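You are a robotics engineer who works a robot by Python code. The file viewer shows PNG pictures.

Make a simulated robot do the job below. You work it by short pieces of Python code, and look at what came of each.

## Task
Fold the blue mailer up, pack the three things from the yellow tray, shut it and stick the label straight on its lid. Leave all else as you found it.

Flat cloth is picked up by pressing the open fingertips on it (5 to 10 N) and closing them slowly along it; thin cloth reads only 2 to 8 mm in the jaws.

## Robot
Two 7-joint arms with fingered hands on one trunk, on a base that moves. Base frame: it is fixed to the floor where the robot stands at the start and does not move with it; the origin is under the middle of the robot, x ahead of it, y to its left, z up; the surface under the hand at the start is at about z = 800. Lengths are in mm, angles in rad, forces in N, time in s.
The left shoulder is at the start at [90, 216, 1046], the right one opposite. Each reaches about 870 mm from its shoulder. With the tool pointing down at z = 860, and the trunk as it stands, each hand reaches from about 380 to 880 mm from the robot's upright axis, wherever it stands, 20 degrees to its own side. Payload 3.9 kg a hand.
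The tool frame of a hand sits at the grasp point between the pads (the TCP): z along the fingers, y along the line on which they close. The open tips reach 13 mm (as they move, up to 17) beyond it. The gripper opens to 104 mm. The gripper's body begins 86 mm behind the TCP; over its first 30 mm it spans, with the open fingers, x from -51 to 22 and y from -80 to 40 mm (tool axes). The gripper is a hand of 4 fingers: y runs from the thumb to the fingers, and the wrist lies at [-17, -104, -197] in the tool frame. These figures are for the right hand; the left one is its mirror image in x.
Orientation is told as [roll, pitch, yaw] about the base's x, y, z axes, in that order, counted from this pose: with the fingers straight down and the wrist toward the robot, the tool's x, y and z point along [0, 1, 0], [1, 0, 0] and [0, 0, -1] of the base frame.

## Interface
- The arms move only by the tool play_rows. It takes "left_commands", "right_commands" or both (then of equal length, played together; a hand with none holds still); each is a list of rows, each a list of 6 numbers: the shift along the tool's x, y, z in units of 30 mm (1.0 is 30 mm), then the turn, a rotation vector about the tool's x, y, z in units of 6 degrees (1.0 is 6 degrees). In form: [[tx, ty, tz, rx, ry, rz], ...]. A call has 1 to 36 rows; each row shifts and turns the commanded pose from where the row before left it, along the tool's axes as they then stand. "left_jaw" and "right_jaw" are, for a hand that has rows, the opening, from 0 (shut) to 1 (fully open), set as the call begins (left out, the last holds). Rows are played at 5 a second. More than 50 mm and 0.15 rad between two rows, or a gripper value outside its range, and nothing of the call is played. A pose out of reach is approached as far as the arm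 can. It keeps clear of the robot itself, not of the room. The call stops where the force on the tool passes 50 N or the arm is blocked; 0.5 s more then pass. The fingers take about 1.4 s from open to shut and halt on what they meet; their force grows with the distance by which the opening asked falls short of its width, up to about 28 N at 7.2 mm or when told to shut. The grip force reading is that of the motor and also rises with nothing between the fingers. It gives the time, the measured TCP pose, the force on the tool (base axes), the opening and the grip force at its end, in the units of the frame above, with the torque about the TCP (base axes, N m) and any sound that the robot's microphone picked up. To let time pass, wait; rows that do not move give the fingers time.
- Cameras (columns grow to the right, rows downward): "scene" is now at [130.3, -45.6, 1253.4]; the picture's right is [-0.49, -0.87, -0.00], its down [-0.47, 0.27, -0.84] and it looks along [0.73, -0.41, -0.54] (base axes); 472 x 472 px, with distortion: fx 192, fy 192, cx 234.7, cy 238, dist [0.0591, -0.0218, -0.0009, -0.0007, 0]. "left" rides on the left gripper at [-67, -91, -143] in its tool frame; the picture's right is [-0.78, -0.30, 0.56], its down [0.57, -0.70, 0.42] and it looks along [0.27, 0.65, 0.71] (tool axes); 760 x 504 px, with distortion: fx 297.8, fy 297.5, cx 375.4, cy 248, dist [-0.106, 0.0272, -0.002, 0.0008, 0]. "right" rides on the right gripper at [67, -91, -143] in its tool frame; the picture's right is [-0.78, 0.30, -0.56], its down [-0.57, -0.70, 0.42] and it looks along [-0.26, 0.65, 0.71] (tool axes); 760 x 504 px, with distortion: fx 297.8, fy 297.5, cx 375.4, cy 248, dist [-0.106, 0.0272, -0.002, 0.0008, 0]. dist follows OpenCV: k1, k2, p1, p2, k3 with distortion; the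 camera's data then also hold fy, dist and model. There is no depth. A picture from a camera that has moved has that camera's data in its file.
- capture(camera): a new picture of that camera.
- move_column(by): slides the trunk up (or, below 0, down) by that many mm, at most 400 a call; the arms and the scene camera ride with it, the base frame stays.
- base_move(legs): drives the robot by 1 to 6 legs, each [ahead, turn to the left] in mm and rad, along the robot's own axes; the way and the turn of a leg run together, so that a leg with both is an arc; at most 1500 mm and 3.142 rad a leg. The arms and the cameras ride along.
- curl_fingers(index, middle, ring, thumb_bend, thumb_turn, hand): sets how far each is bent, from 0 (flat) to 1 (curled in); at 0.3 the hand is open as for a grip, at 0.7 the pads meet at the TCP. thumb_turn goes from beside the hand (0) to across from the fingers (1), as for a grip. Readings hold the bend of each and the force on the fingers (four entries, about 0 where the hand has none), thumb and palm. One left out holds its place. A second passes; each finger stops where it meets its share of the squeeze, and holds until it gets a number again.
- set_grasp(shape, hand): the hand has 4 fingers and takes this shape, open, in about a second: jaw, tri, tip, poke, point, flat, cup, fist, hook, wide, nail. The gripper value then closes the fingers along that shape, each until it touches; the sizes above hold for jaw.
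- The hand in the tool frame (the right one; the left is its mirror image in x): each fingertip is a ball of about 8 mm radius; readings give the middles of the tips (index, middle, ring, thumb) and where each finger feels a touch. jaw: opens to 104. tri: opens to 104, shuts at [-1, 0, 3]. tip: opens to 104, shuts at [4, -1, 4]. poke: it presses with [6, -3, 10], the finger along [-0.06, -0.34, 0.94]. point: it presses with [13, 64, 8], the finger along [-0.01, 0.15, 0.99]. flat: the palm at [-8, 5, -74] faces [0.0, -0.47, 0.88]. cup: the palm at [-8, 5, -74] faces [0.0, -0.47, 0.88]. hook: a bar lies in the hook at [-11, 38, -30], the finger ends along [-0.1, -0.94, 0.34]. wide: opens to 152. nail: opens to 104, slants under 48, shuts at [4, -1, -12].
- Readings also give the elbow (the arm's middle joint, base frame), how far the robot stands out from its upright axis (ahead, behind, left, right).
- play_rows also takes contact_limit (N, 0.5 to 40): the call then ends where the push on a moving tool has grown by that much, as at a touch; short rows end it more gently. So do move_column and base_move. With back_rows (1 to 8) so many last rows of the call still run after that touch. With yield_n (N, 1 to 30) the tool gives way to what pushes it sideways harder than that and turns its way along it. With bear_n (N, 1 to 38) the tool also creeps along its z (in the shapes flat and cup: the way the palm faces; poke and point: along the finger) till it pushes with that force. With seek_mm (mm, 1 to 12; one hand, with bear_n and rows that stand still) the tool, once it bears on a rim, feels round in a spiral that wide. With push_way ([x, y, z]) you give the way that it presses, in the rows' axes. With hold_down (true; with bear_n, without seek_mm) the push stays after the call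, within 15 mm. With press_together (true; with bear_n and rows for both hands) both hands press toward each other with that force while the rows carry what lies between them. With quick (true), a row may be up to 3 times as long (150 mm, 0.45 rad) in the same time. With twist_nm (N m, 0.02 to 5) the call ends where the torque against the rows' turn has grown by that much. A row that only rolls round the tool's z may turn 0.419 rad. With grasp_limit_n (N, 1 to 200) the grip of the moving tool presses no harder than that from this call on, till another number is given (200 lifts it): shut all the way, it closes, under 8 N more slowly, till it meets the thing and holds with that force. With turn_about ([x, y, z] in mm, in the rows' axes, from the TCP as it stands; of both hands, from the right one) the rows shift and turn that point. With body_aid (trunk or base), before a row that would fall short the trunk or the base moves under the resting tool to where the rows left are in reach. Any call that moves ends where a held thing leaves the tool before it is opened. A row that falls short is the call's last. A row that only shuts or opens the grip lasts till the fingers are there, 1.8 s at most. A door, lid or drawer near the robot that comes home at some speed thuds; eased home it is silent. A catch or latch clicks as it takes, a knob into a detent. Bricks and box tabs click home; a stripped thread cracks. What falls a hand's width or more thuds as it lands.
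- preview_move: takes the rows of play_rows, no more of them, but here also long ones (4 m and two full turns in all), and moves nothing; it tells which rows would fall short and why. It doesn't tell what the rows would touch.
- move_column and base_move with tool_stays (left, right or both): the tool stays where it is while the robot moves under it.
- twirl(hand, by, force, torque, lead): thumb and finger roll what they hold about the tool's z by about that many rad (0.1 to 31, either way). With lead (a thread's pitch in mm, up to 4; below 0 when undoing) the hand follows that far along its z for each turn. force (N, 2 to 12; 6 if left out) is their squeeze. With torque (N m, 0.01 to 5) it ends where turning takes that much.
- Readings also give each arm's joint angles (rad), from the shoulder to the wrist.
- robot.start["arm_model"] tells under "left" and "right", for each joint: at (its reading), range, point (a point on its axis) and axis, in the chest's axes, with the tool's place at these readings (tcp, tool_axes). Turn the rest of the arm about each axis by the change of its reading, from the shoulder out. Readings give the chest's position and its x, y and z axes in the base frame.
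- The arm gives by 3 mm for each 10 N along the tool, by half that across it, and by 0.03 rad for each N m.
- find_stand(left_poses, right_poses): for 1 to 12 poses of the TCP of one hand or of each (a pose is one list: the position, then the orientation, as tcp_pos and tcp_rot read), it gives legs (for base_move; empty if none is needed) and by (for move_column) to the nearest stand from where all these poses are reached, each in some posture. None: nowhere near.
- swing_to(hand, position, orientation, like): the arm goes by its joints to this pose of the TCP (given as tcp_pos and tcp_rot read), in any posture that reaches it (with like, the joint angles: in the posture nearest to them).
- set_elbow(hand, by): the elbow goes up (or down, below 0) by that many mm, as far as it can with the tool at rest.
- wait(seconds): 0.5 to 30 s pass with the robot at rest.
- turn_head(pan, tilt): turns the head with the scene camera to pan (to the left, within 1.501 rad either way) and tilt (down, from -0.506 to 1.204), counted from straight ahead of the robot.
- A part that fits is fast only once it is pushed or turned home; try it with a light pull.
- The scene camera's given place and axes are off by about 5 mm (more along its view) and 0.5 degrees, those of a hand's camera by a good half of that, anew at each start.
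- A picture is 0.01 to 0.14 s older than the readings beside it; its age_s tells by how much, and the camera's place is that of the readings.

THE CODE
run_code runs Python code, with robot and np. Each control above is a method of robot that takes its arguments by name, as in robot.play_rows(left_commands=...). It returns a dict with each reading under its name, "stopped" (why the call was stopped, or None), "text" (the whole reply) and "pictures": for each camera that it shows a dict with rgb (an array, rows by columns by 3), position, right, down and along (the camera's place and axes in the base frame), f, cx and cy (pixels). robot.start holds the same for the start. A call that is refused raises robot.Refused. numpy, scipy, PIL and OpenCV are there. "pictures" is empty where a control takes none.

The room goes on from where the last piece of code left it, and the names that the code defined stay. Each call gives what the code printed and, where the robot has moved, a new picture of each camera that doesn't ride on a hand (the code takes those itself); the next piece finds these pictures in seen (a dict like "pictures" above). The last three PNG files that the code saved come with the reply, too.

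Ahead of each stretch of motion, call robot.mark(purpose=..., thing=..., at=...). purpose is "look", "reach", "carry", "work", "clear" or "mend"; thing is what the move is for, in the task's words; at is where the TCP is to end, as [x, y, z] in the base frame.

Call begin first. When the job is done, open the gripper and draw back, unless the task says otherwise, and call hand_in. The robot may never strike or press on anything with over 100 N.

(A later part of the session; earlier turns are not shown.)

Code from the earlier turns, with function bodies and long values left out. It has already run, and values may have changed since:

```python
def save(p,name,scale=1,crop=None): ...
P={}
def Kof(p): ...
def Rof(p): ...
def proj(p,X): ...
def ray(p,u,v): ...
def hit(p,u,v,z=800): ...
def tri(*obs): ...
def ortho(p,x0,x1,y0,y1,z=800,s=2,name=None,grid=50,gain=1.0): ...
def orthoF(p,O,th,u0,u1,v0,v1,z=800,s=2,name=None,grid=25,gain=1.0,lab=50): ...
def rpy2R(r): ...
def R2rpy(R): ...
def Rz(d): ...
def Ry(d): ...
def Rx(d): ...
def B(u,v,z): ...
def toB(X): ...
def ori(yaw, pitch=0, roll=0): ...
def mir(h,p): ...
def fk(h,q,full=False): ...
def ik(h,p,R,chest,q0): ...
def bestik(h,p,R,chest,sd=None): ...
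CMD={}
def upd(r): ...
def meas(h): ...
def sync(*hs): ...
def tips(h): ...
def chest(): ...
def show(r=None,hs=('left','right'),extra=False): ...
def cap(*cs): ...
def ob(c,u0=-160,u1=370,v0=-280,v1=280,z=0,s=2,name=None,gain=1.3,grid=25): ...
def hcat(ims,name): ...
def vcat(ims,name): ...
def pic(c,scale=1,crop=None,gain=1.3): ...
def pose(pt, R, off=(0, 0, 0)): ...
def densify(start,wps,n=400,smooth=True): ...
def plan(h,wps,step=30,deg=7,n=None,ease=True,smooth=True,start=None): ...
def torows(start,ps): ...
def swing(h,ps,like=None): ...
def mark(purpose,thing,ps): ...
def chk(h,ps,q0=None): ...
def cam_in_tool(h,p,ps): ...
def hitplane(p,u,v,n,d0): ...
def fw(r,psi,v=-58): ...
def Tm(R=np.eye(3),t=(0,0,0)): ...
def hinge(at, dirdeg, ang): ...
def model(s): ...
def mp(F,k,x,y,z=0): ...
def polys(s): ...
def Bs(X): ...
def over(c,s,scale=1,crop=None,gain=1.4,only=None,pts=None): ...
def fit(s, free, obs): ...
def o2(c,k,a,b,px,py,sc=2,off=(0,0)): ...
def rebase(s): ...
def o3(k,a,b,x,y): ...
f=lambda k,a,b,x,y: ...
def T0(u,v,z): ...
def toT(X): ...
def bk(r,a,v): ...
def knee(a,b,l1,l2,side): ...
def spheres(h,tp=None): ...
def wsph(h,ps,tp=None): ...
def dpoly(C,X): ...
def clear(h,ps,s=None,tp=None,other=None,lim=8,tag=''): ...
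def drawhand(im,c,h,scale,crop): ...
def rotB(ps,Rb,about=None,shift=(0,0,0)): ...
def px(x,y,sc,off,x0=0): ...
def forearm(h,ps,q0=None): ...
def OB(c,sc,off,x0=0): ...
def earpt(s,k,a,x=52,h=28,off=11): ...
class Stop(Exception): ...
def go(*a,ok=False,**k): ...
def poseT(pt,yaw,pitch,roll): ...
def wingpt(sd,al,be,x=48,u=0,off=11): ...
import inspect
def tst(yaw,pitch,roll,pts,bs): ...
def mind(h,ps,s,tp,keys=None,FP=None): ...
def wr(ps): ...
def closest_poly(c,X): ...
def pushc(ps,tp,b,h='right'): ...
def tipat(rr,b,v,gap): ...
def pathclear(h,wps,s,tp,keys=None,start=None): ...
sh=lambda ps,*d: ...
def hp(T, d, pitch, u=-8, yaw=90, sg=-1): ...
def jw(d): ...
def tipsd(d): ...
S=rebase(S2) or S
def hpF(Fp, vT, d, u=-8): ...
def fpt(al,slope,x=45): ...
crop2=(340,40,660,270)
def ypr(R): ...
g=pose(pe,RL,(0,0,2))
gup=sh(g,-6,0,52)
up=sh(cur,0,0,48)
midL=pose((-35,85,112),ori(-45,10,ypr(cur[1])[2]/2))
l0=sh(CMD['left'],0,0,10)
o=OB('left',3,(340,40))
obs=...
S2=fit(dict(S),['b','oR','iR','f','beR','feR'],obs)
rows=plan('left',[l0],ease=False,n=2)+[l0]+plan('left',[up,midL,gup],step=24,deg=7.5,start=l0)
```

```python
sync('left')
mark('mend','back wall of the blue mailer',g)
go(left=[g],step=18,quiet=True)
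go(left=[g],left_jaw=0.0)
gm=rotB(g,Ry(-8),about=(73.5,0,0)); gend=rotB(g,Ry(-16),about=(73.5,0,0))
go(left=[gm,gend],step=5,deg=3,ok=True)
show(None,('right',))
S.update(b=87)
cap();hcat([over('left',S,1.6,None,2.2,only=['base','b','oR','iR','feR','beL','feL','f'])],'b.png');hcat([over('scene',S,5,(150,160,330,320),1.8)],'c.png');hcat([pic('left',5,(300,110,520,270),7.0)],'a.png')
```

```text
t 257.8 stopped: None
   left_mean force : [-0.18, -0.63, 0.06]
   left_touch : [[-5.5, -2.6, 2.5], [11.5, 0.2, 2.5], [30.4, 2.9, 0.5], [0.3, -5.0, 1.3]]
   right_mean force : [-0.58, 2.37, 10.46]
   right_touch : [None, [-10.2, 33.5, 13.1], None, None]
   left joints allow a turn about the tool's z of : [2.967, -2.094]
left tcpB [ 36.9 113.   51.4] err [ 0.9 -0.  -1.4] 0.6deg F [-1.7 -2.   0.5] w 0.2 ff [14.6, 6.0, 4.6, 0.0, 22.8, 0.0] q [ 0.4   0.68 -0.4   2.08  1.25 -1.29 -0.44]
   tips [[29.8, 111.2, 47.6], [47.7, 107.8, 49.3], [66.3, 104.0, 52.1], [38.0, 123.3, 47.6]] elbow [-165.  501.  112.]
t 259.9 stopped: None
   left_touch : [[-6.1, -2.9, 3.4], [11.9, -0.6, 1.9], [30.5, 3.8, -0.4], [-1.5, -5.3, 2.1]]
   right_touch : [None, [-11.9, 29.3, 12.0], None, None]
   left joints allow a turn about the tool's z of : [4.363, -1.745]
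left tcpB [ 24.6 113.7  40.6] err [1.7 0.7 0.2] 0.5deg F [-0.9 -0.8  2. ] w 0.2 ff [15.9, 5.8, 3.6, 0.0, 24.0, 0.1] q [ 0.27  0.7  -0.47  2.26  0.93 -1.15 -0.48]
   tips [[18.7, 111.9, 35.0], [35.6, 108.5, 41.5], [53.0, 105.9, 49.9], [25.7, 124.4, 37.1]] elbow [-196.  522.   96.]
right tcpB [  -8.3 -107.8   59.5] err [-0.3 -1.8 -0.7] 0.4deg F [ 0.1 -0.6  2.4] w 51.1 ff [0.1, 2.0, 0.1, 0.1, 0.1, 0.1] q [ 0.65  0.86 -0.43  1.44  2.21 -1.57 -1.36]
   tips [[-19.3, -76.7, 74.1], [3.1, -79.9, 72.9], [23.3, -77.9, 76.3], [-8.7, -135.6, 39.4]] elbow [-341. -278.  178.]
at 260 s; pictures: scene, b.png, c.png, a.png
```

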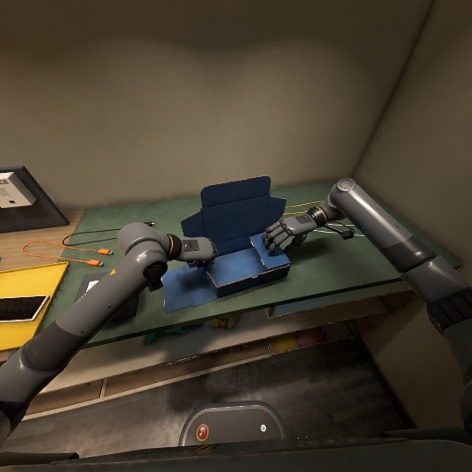

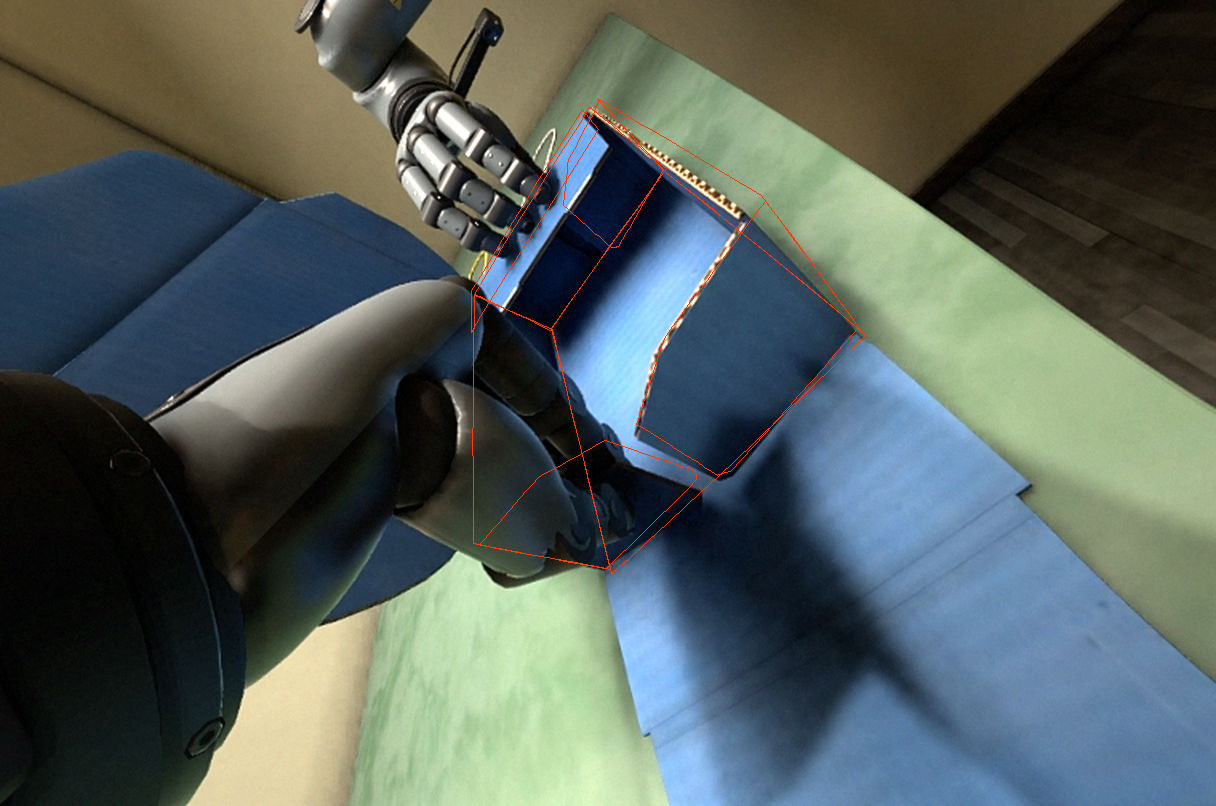

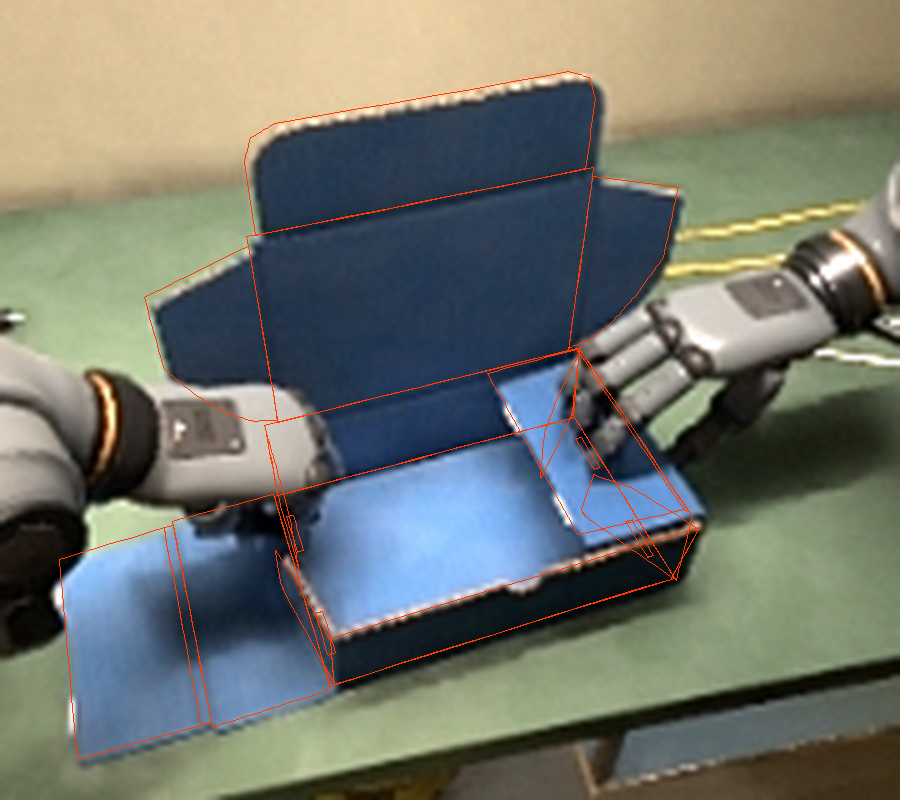

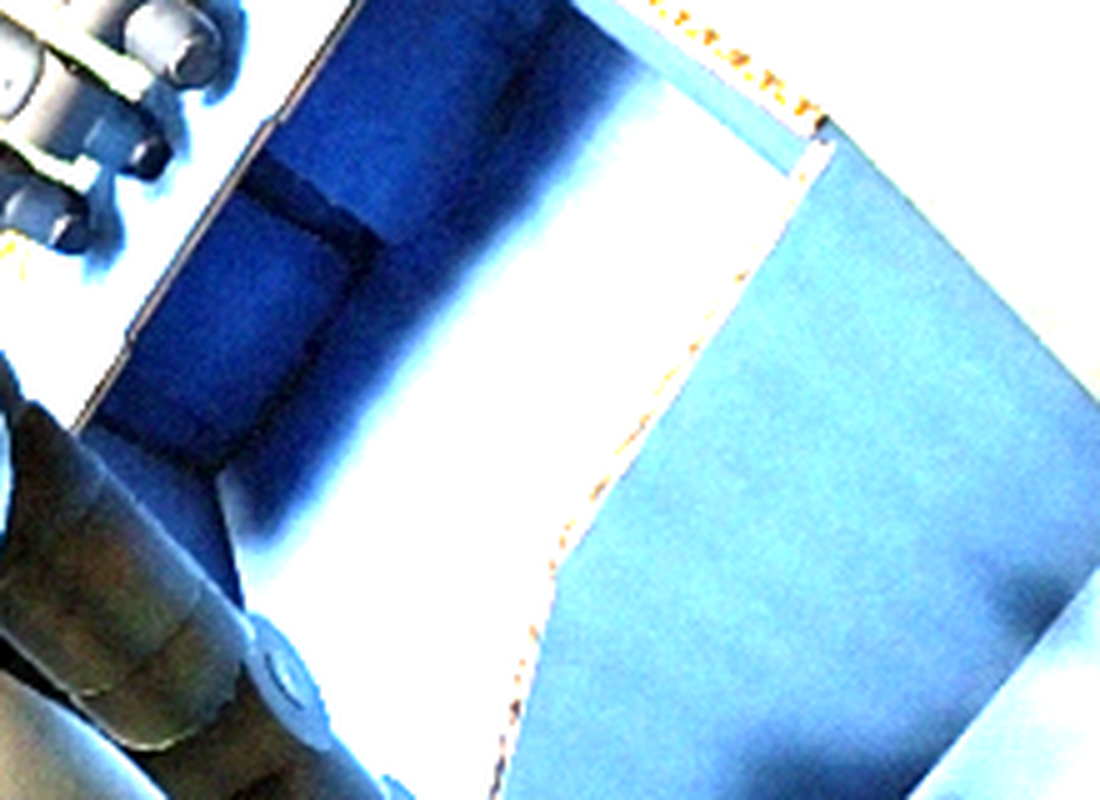

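```python
o=OB('left',5,(300,110)); o2=OB('left',1.6,(0,0))
obs=[o('beR',68,4.5,348,268),o('feR',68,-4.5,392,236),o2('iR',66.5,-69,610,146),o('iR',66.5,27,130,338),o('iR',66.5,-27,275,122),o2('f',67.5,110.5,592,110),o2('f',67.5,-110.5,745,217),o2('oL',68.5,75.5,1029,486),o2('base',-73.5,113,862,334),o('base',73.5,-113,217,470)]
F,_=model(S)
for c,k,a,b,x,y in obs: print(k,a,b,(proj(P['left'],Bs(mp(F,k,a,b)))[0]-[x,y]).round(1))
S2=fit(dict(S,beR=100,feR=100),['u','v','yaw','oR','iR','f','beR','feR'],obs)
hcat([over('left',S2,4,(260,40,560,280),4.5,only=['base','b','oR','iR','feR','beR','f'])],'b.png')
hcat([over('right',S2,1.5,None,2,only=['base','b','oR','iR','f'])],'c.png')
```

```text
beR 68 4.5 [-1.  27.6]
feR 68 -4.5 [ 6.1 -2.7]
iR 66.5 -69 [ -7. -10.]
iR 66.5 27 [-10.8  -3.8]
iR 66.5 -27 [ -8.7 -10. ]
f 67.5 110.5 [ 3.5 -6.9]
f 67.5 -110.5 [ 10.2 -13.2]
oL 68.5 75.5 [ 9.1 -4.5]
base -73.5 113 [2.4 0.8]
base 73.5 -113 [1.4 1.2]
{'u': 2.2, 'v': -0.9, 'yaw': -0.2, 'oR': 88.9, 'iR': 100.6, 'f': 85.8, 'beR': 94.5, 'feR': 106.5} res [-0.1  0.  -0.1  0.2  1.6 -0.3 -0.9  1.1  0.7 -2.6 -0.4 -1.8 -1.8 -1.1  1.4 -1.2 -1.8  3.6  0.6  1.8]
at 260 s; pictures: b.png, c.png
```

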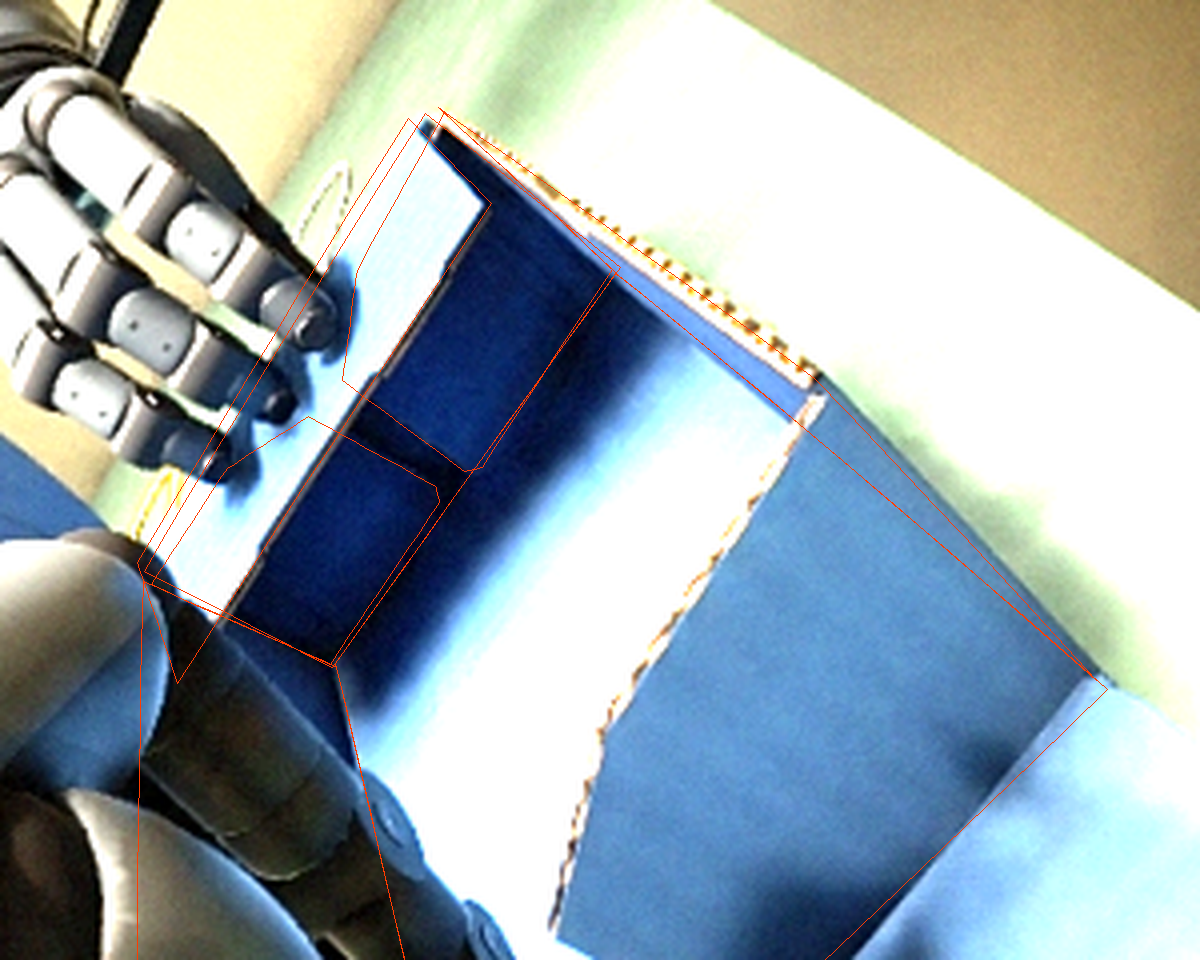

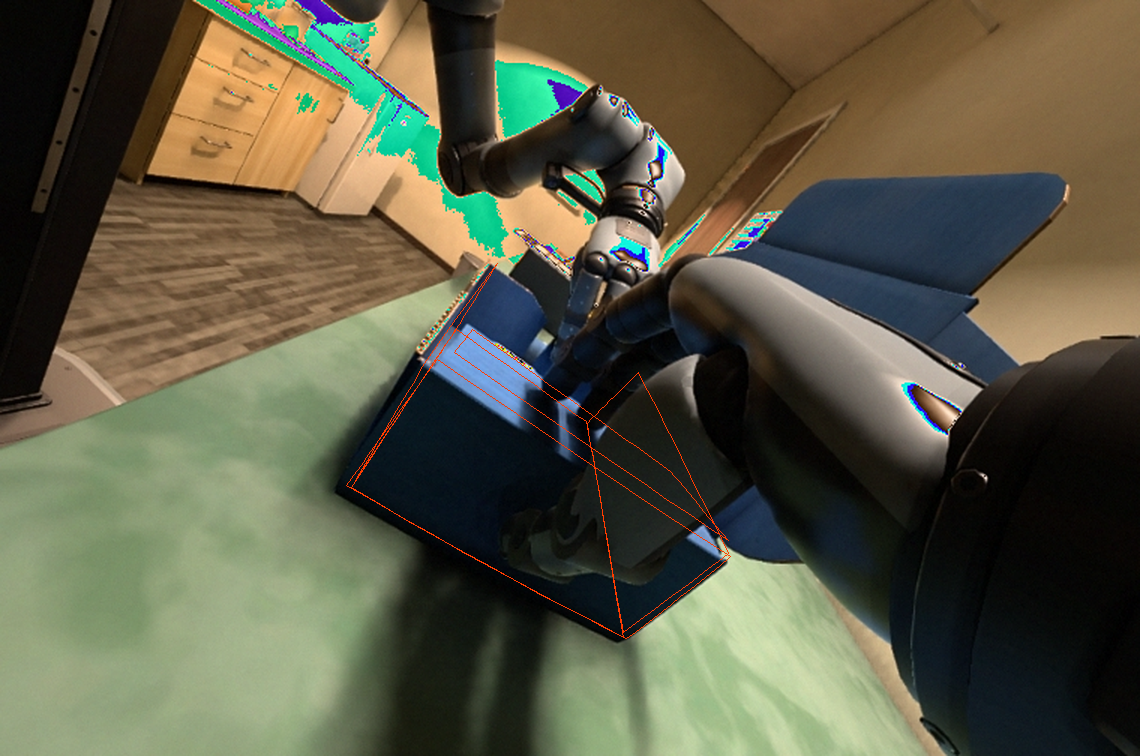

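```python
S=rebase(S2)
def hpTF(T,Fp,u=-10):
    dv,dz=Fp[0]-T[0],Fp[1]-T[1];d=np.hypot(dv,dz);return hp(T,d,np.degrees(np.arctan2(dz,dv)),u),d
a1,_=hpTF((-128,44),(-75,66)); a2,d2=hpTF((-125,47),(-74,56)); a3,_=hpTF((-125.5,42),(-74,47))
print(d2, tips('right'))
mark('work','right side wall of the blue mailer',a3)
go(right=[a1,a2,a3],step=6,deg=4,right_jaw=jw(52),ok=True)
show(None,('left',))
S.update(oR=88,iR=140)
cap();hcat([over('left',S,4,(260,40,560,280),4.5,only=['base','oR','iR','f'])],'b.png')
hcat([over('right',S,1.5,None,1.7,only=['base','b','oR','iR','f'])],'c.png');hcat([over('scene',S,5,(150,160,330,320),1.8,only=['base','iR','oR'])],'a.png')
```

```text
frame {'O': array([ 542.8, -303.3,  803. ]), 'th': -7.7}
51.78802950489621 [[ -21.2  -75.8   74.1]
 [   1.2  -79.    72.9]
 [  21.4  -76.9   76.3]
 [ -10.4 -134.7   39.4]]
t 262.2 stopped: None
   left_touch : [[-5.9, -3.1, 2.6], [12.0, -0.7, 1.9], [30.7, 1.4, -0.5], [-1.1, -5.9, 3.4]]
   right_touch : [[9.5, 18.0, 6.5], [-13.4, 21.2, 10.0], None, [0.7, -11.8, 2.5]]
   right joints allow a turn about the tool's z of : [3.491, -2.269]
right tcpB [  -9.8 -100.4   49.1] err [ 0.2 -0.4  1.6] 0.4deg F [-0.4 -0.6  5.5] w 33.1 ff [4.0, 0.7, 0.0, 0.0, 4.2, 0.0] q [ 0.74  0.95 -0.59  1.71  1.88 -1.47 -1.12]
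   tips [[-19.3, -77.3, 48.3], [1.5, -75.5, 48.1], [21.7, -75.9, 51.6], [-10.0, -119.6, 46.2]] elbow [-338. -291.  209.]
left tcpB [ 23.5 114.2  39.6] err [ 3.3  0.2 -0.8] 0.4deg F [-0.9 -0.9  0.4] w 0.2 ff [17.1, 5.2, 2.6, 0.1, 24.0, 0.1] q [ 0.26  0.7  -0.48  2.26  0.93 -1.15 -0.48]
   tips [[18.0, 111.5, 34.1], [35.1, 109.8, 40.4], [52.6, 107.6, 48.7], [24.0, 124.7, 36.5]] elbow [-202.  519.   99.]
at 262 s; pictures: scene, b.png, c.png, a.png
```

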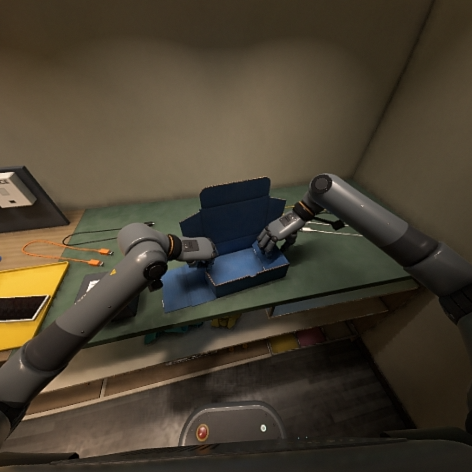

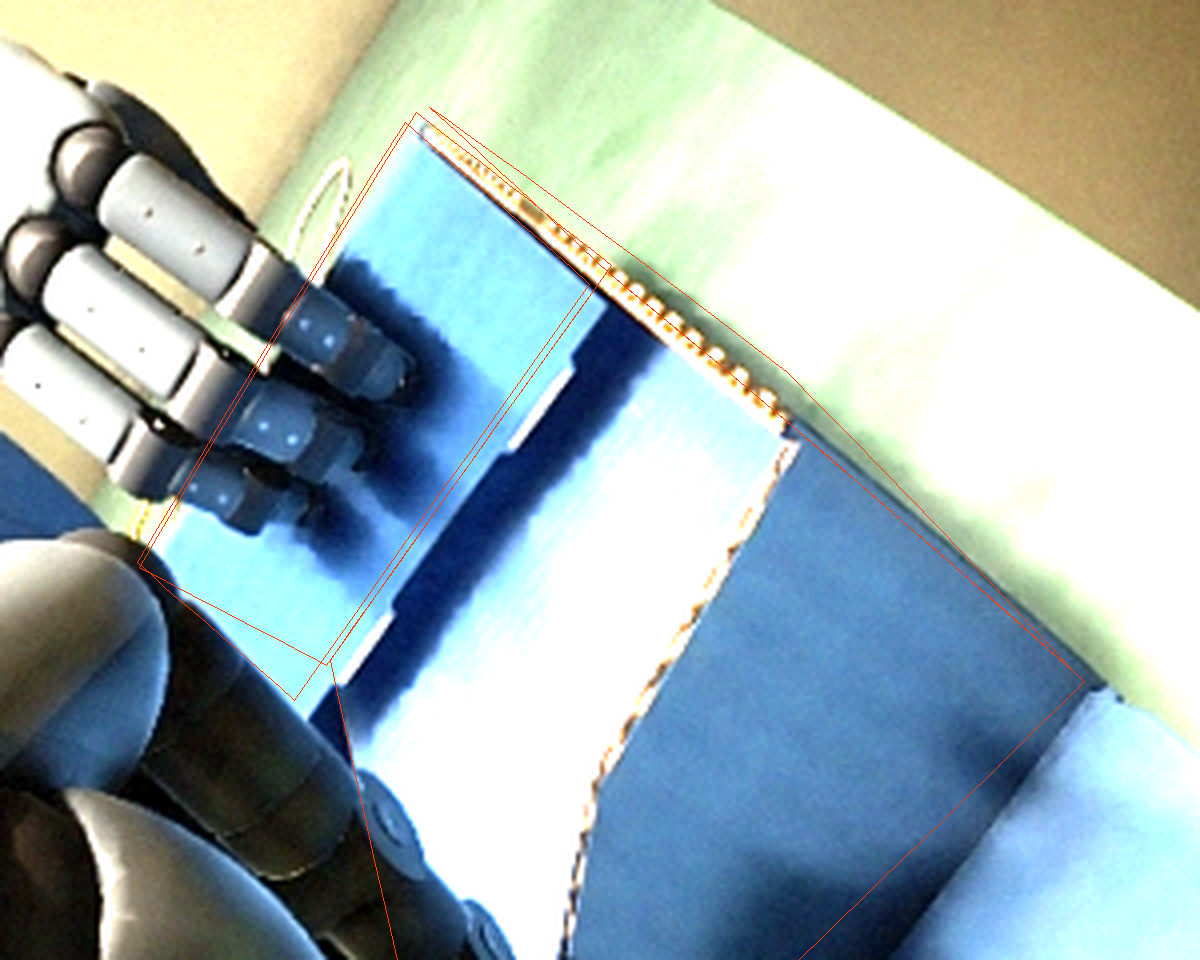

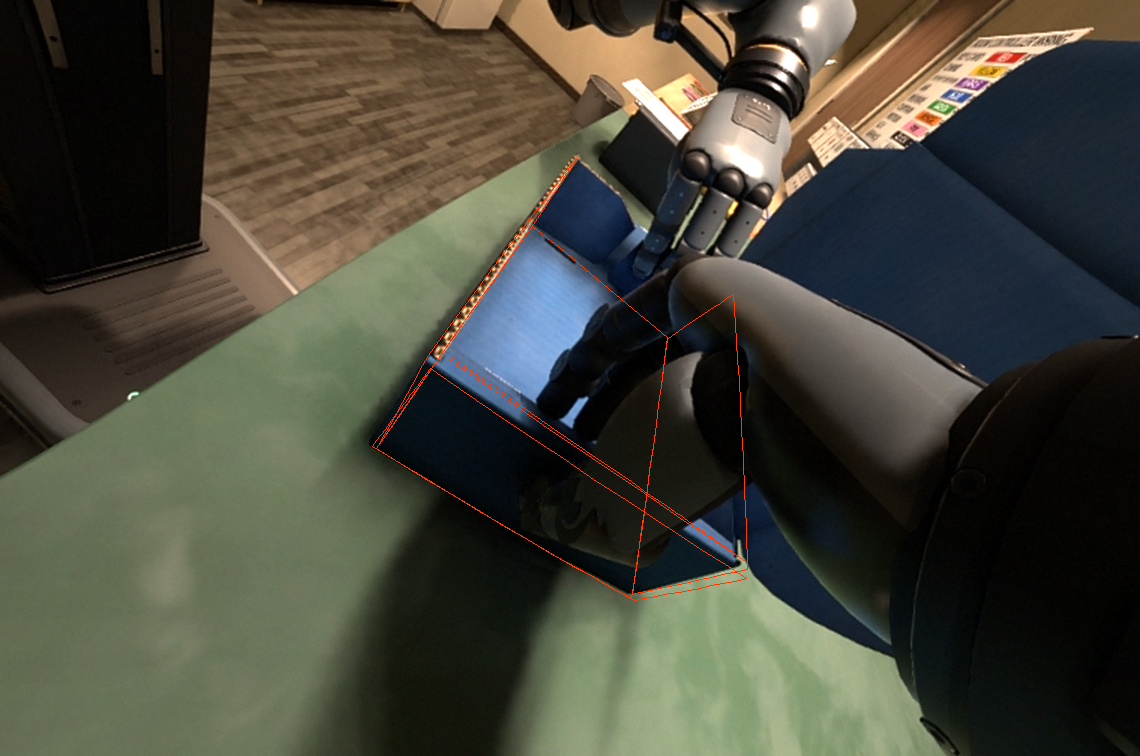

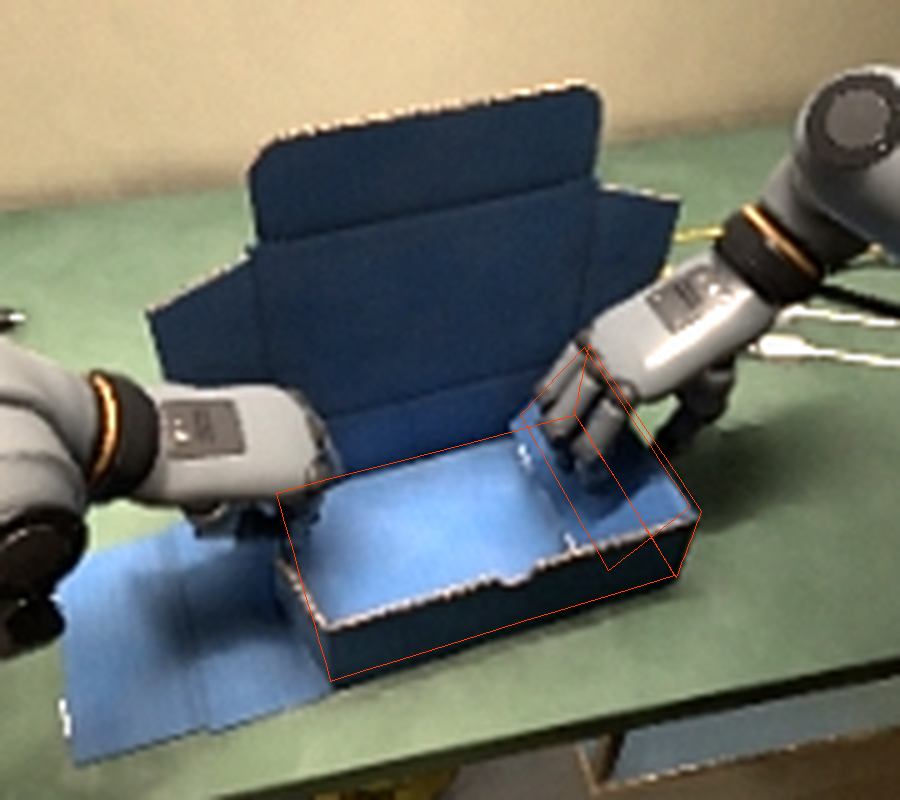

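```python
Rr=ori(90,4)
b1=pose((-10,-106,42),Rr); b2=pose((-10,-110,35),Rr)
mark('work','right side wall of the blue mailer',b2)
r=go(right=[b1],step=4,ok=True)
r=go(right=[b2],n=3,right_jaw=0.0,ok=True,hold=2)
print(r['text'][-600:])
show(None,('left',))
S.update(oR=90,iR=178,f=90,b=90,feR=90,beR=90)
cap();hcat([over('left',S,4,(260,40,560,280),4.5,only=['base'])],'b.png')
hcat([over('right',S,1.5,None,1.7,only=['base','b','oR','iR','f'])],'c.png');hcat([pic('scene',5,(150,160,330,320),1.8)],'a.png')
```

```text
t 263.4 stopped: stopped in row 4 (right hand): the held thing left the tool; the commanded pose is now the measured one
   left_touch : [[-5.9, -3.0, 4.3], [11.9, -0.8, 1.9], [30.8, 1.2, -0.9], [-1.4, -6.0, 2.9]]
   right_touch : [None, [-13.0, 24.4, 12.3], None, None]
   right joints allow a turn about the tool's z of : [3.491, -2.269]
   stopped in row 4 (right hand) : the held thing left the tool; the commanded pose is now the measured one
right tcpB [-10.2 -99.3  48.1] err [0. 0. 0.] 0.0deg F [0.1 0.2 2.6] w 37.8 ff [0.2, 2.3, 0.0, 0.0, 0.0, 0.0] q [ 0.74  0.94 -0.59  1.71  1.87 -1.48 -1.12]
   tips [[-19.3, -71.6, 46.9], [0.6, -72.2, 45.8], [21.8, -73.3, 50.5], [-10.4, -126.5, 43.6]] elbow [-338. -291.  209.]
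t 264.8 stopped: None
   left_mean force : [-0.52, -1.44, -0.07]
   left_touch : [[-6.0, -3.0, 3.5], [11.7, -1.3, 1.5], [31.0, 0.9, -0.2], [-1.2, -6.0, 3.0]]
   right_mean force : [0.22, 2.01, 2.6]
   right_touch : [None, [-11.3, 21.5, 6.1], [-32.7, 20.1, 2.6], [-0.1, -3.0, 4.2]]
   right joints allow a turn about the tool's z of : [3.491, -2.269]
right tcpB [ -10.1 -110.7   36.5] err [-0.1 -0.7  1.5] 0.4deg F [-0.5  2.4  2.7] w 21.4 ff [0.2, 1.5, 1.4, 0.0, 0.8, 0.1] q [ 0.73  0.95 -0.61  1.7   1.84 -1.46 -1.15]
   tips [[-19.1, -83.0, 34.4], [0.8, -83.7, 33.6], [22.2, -85.4, 37.4], [-9.7, -122.2, 33.2]] elbow [-342. -292.  207.]
[-10.9, 26.7, 4.8], [-32.4, 25.3, 1.1], [-0.4, -11.7, 2.5]]
right_touch: [-, [-11.3, 21.5, 6.1], [-32.7, 20.1, 2.6], [-0.1, -3.0, 4.2]]
right_joint angles: [0.728, 0.949, -0.606, 1.703, 1.84, -1.463, -1.147]
right_elbow: [164.3, -546.9, 1010.4]
right joints allow a turn about the tool's z of: [3.491, -2.269]
trunk travel left (down, up): [-566.0, 374.0]
robot x, y, heading: [97.3, -53.2, -0.415]
stands out: [630.0, 242.0, 472.0, 504.0]
chest position: [97.2, -52.6, 1113.4]
chest axes: [[0.9153, -0.4028, 0.0001], [0.4028, 0.9153, -0.0002], [-0.0001, 0.0002, 1.0]]
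head pan, tilt: [-0.049, 0.799]
left tcpB [ 23.8 114.1  37.8] err [ 3.6  0.1 -2.6] 0.4deg F [-1.   0.9 -0.8] w 0.2 ff [18.0, 5.7, 1.8, 0.1, 24.4, 0.1] q [ 0.27  0.7  -0.48  2.26  0.93 -1.15 -0.49]
   tips [[18.8, 112.5, 31.6], [35.5, 109.7, 38.6], [53.0, 107.6, 46.9], [25.0, 124.6, 33.6]] elbow [-201.  522.  100.]
at 265 s; pictures: scene, b.png, c.png, a.png
```

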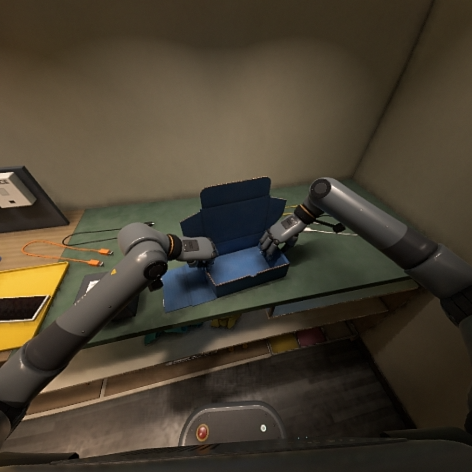

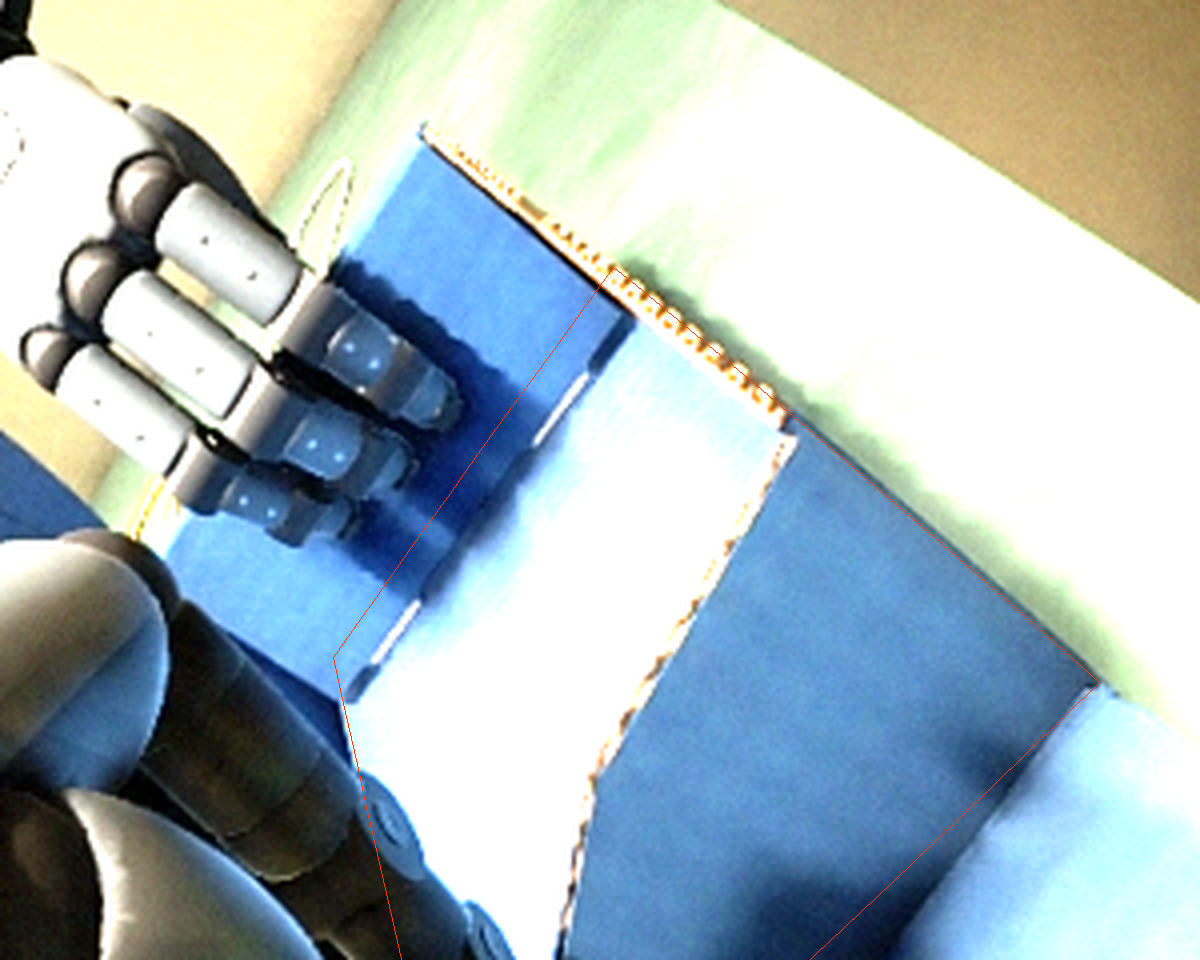

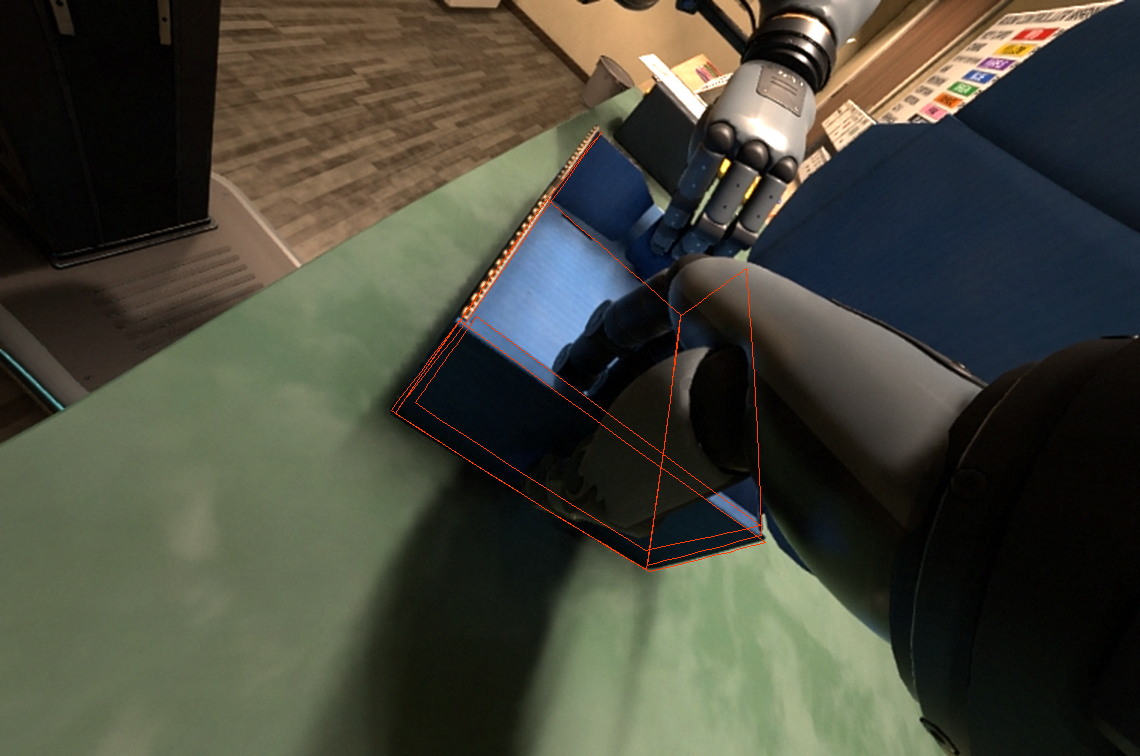

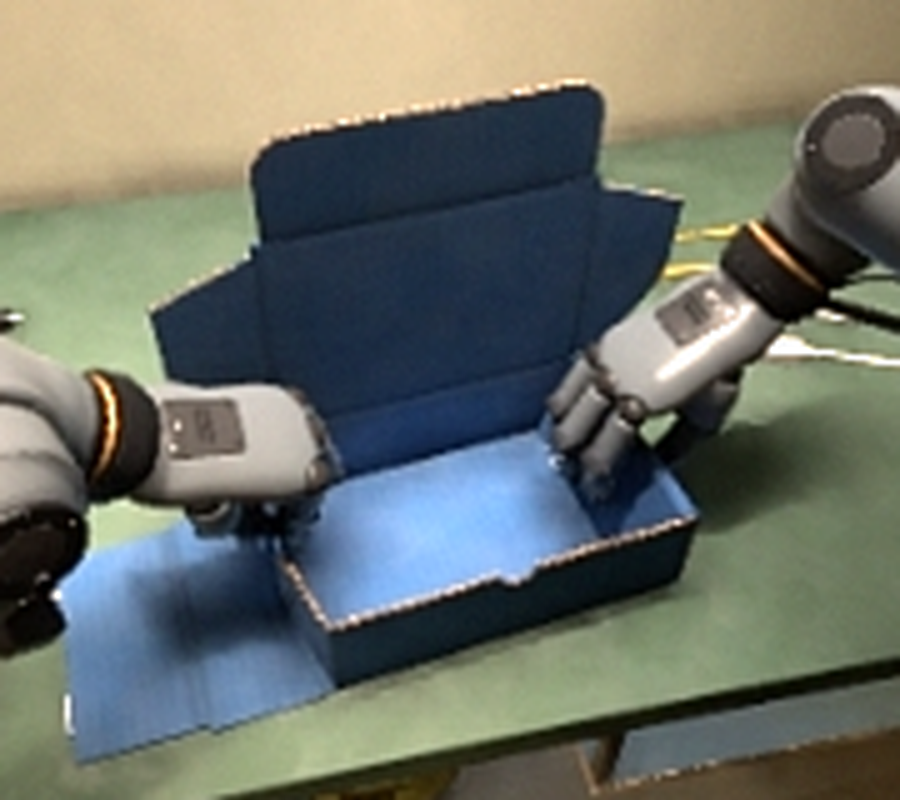

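```python
r=go(right=[CMD['right']],right_jaw=0.0,ok=True)
print([l for l in r['text'].split('\n') if 'sound' in l or 'click' in l or 'grip' in l])
show(None,('right',),True)
cap();hcat([over('left',S,4,(260,40,560,280),4.5,only=['base'])],'b.png')
hcat([over('right',S,1.5,None,1.7,only=['base','b','oR','iR','f'])],'c.png')
```

```text
t 265.6 stopped: None
   left_mean force : [-0.15, -0.95, 0.31]
   left_touch : [[-6.0, -3.2, 2.7], [12.0, -1.2, 2.1], [30.5, 1.2, 0.2], [-0.8, -5.9, 3.5]]
   right_mean force : [0.3, 0.74, 1.61]
   right_touch : [[8.4, 18.9, 4.9], [-10.3, 19.1, 5.4], [-32.1, 17.8, 1.5], [-0.7, -2.3, 1.8]]
   right joints allow a turn about the tool's z of : [3.491, -2.269]
right tcpB [ -10.4 -111.2   35.4] err [-0.4 -1.2  0.4] 0.2deg F [0.3 0.3 1.3] w 19.3 ff [12.2, 7.5, 3.9, 0.0, 22.6, 0.0] q [ 0.73  0.95 -0.61  1.7   1.84 -1.46 -1.15]
   tips [[-19.8, -86.9, 33.6], [1.9, -87.9, 32.9], [21.4, -86.7, 37.5], [-10.5, -118.1, 32.8]] elbow [-341. -292.  206.]
['left_grip_width: 0.2', 'right_grip_width: 19.3']
right tcpB [ -10.4 -111.2   35.4] err [-0.4 -1.2  0.4] 0.2deg F [0.3 0.3 1.3] w 19.3 ff [12.2, 7.5, 3.9, 0.0, 22.6, 0.0] q [ 0.73  0.95 -0.61  1.7   1.84 -1.46 -1.15]
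   tips [[-19.8, -86.9, 33.6], [1.9, -87.9, 32.9], [21.4, -86.7, 37.5], [-10.5, -118.1, 32.8]] elbow [-341. -292.  206.]
    jaw [0.58, 0.58, 0.58, 0.7, 1.0] [[9.4, 24.1, 3.5], [-12.3, 23.1, 4.2], [-31.8, 24.6, -0.2], [0.1, -7.1, 2.1]]
at 266 s; pictures: scene, b.png, c.png
```

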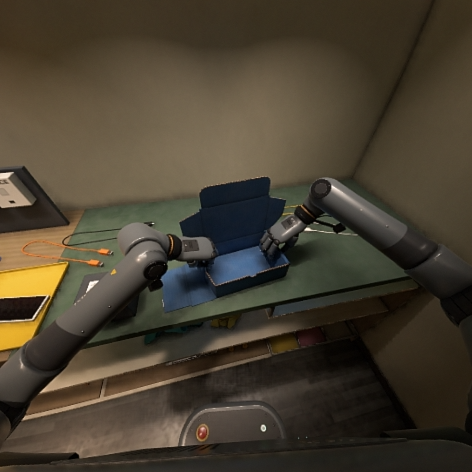

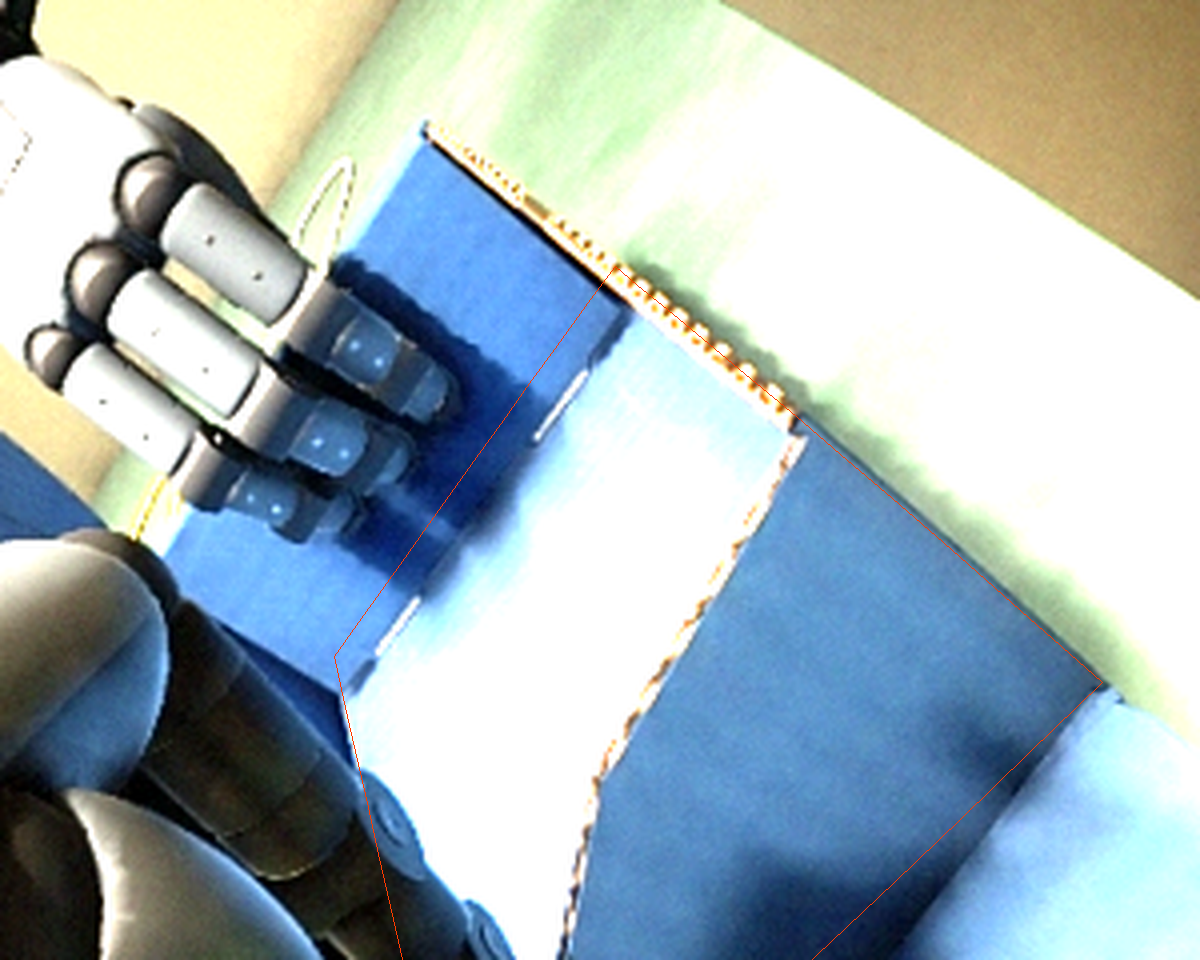

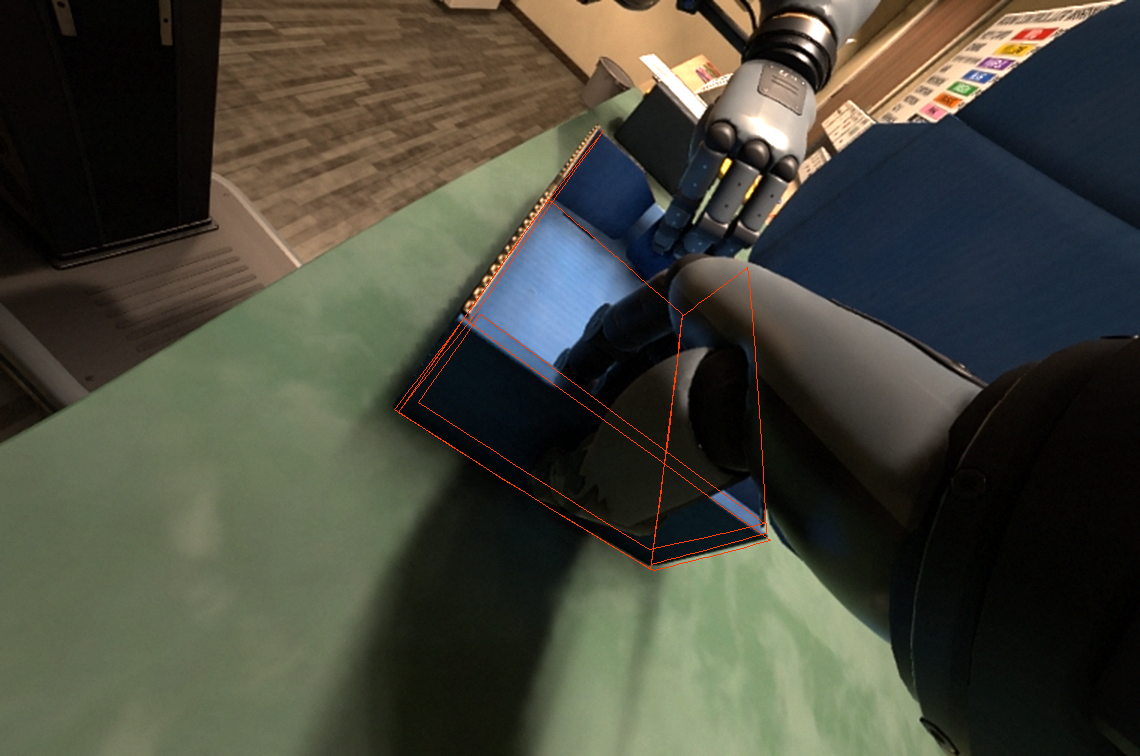

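```python
hcat([pic('left',8,(300,90,450,230),3.0)],'a.png')
o=OB('left',4,(260,40))
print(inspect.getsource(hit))
for nm,(x,y) in dict(t1a=(586,370),t1b=(536,441),t2a=(419,598),t2b=(377,655),cornerB=(345,693),cornerF=(627,306)).items():
    uv=px(x,y,4,(260,40))
    print(nm,[toB(hit(P['left'],uv,803+z)).round(1).tolist() for z in (0,3,6,10)])
```

```text
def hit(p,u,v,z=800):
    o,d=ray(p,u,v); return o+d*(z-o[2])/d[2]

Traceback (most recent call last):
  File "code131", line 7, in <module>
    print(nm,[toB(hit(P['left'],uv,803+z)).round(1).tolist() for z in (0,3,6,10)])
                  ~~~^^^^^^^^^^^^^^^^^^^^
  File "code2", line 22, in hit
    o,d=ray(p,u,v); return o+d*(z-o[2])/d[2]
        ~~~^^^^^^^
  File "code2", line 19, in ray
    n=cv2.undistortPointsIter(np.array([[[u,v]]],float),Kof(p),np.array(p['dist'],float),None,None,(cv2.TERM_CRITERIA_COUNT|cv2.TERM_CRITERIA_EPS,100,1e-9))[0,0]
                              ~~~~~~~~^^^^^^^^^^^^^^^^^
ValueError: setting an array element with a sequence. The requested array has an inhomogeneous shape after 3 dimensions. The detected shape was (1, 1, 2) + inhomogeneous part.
at 266 s; pictures: a.png
```

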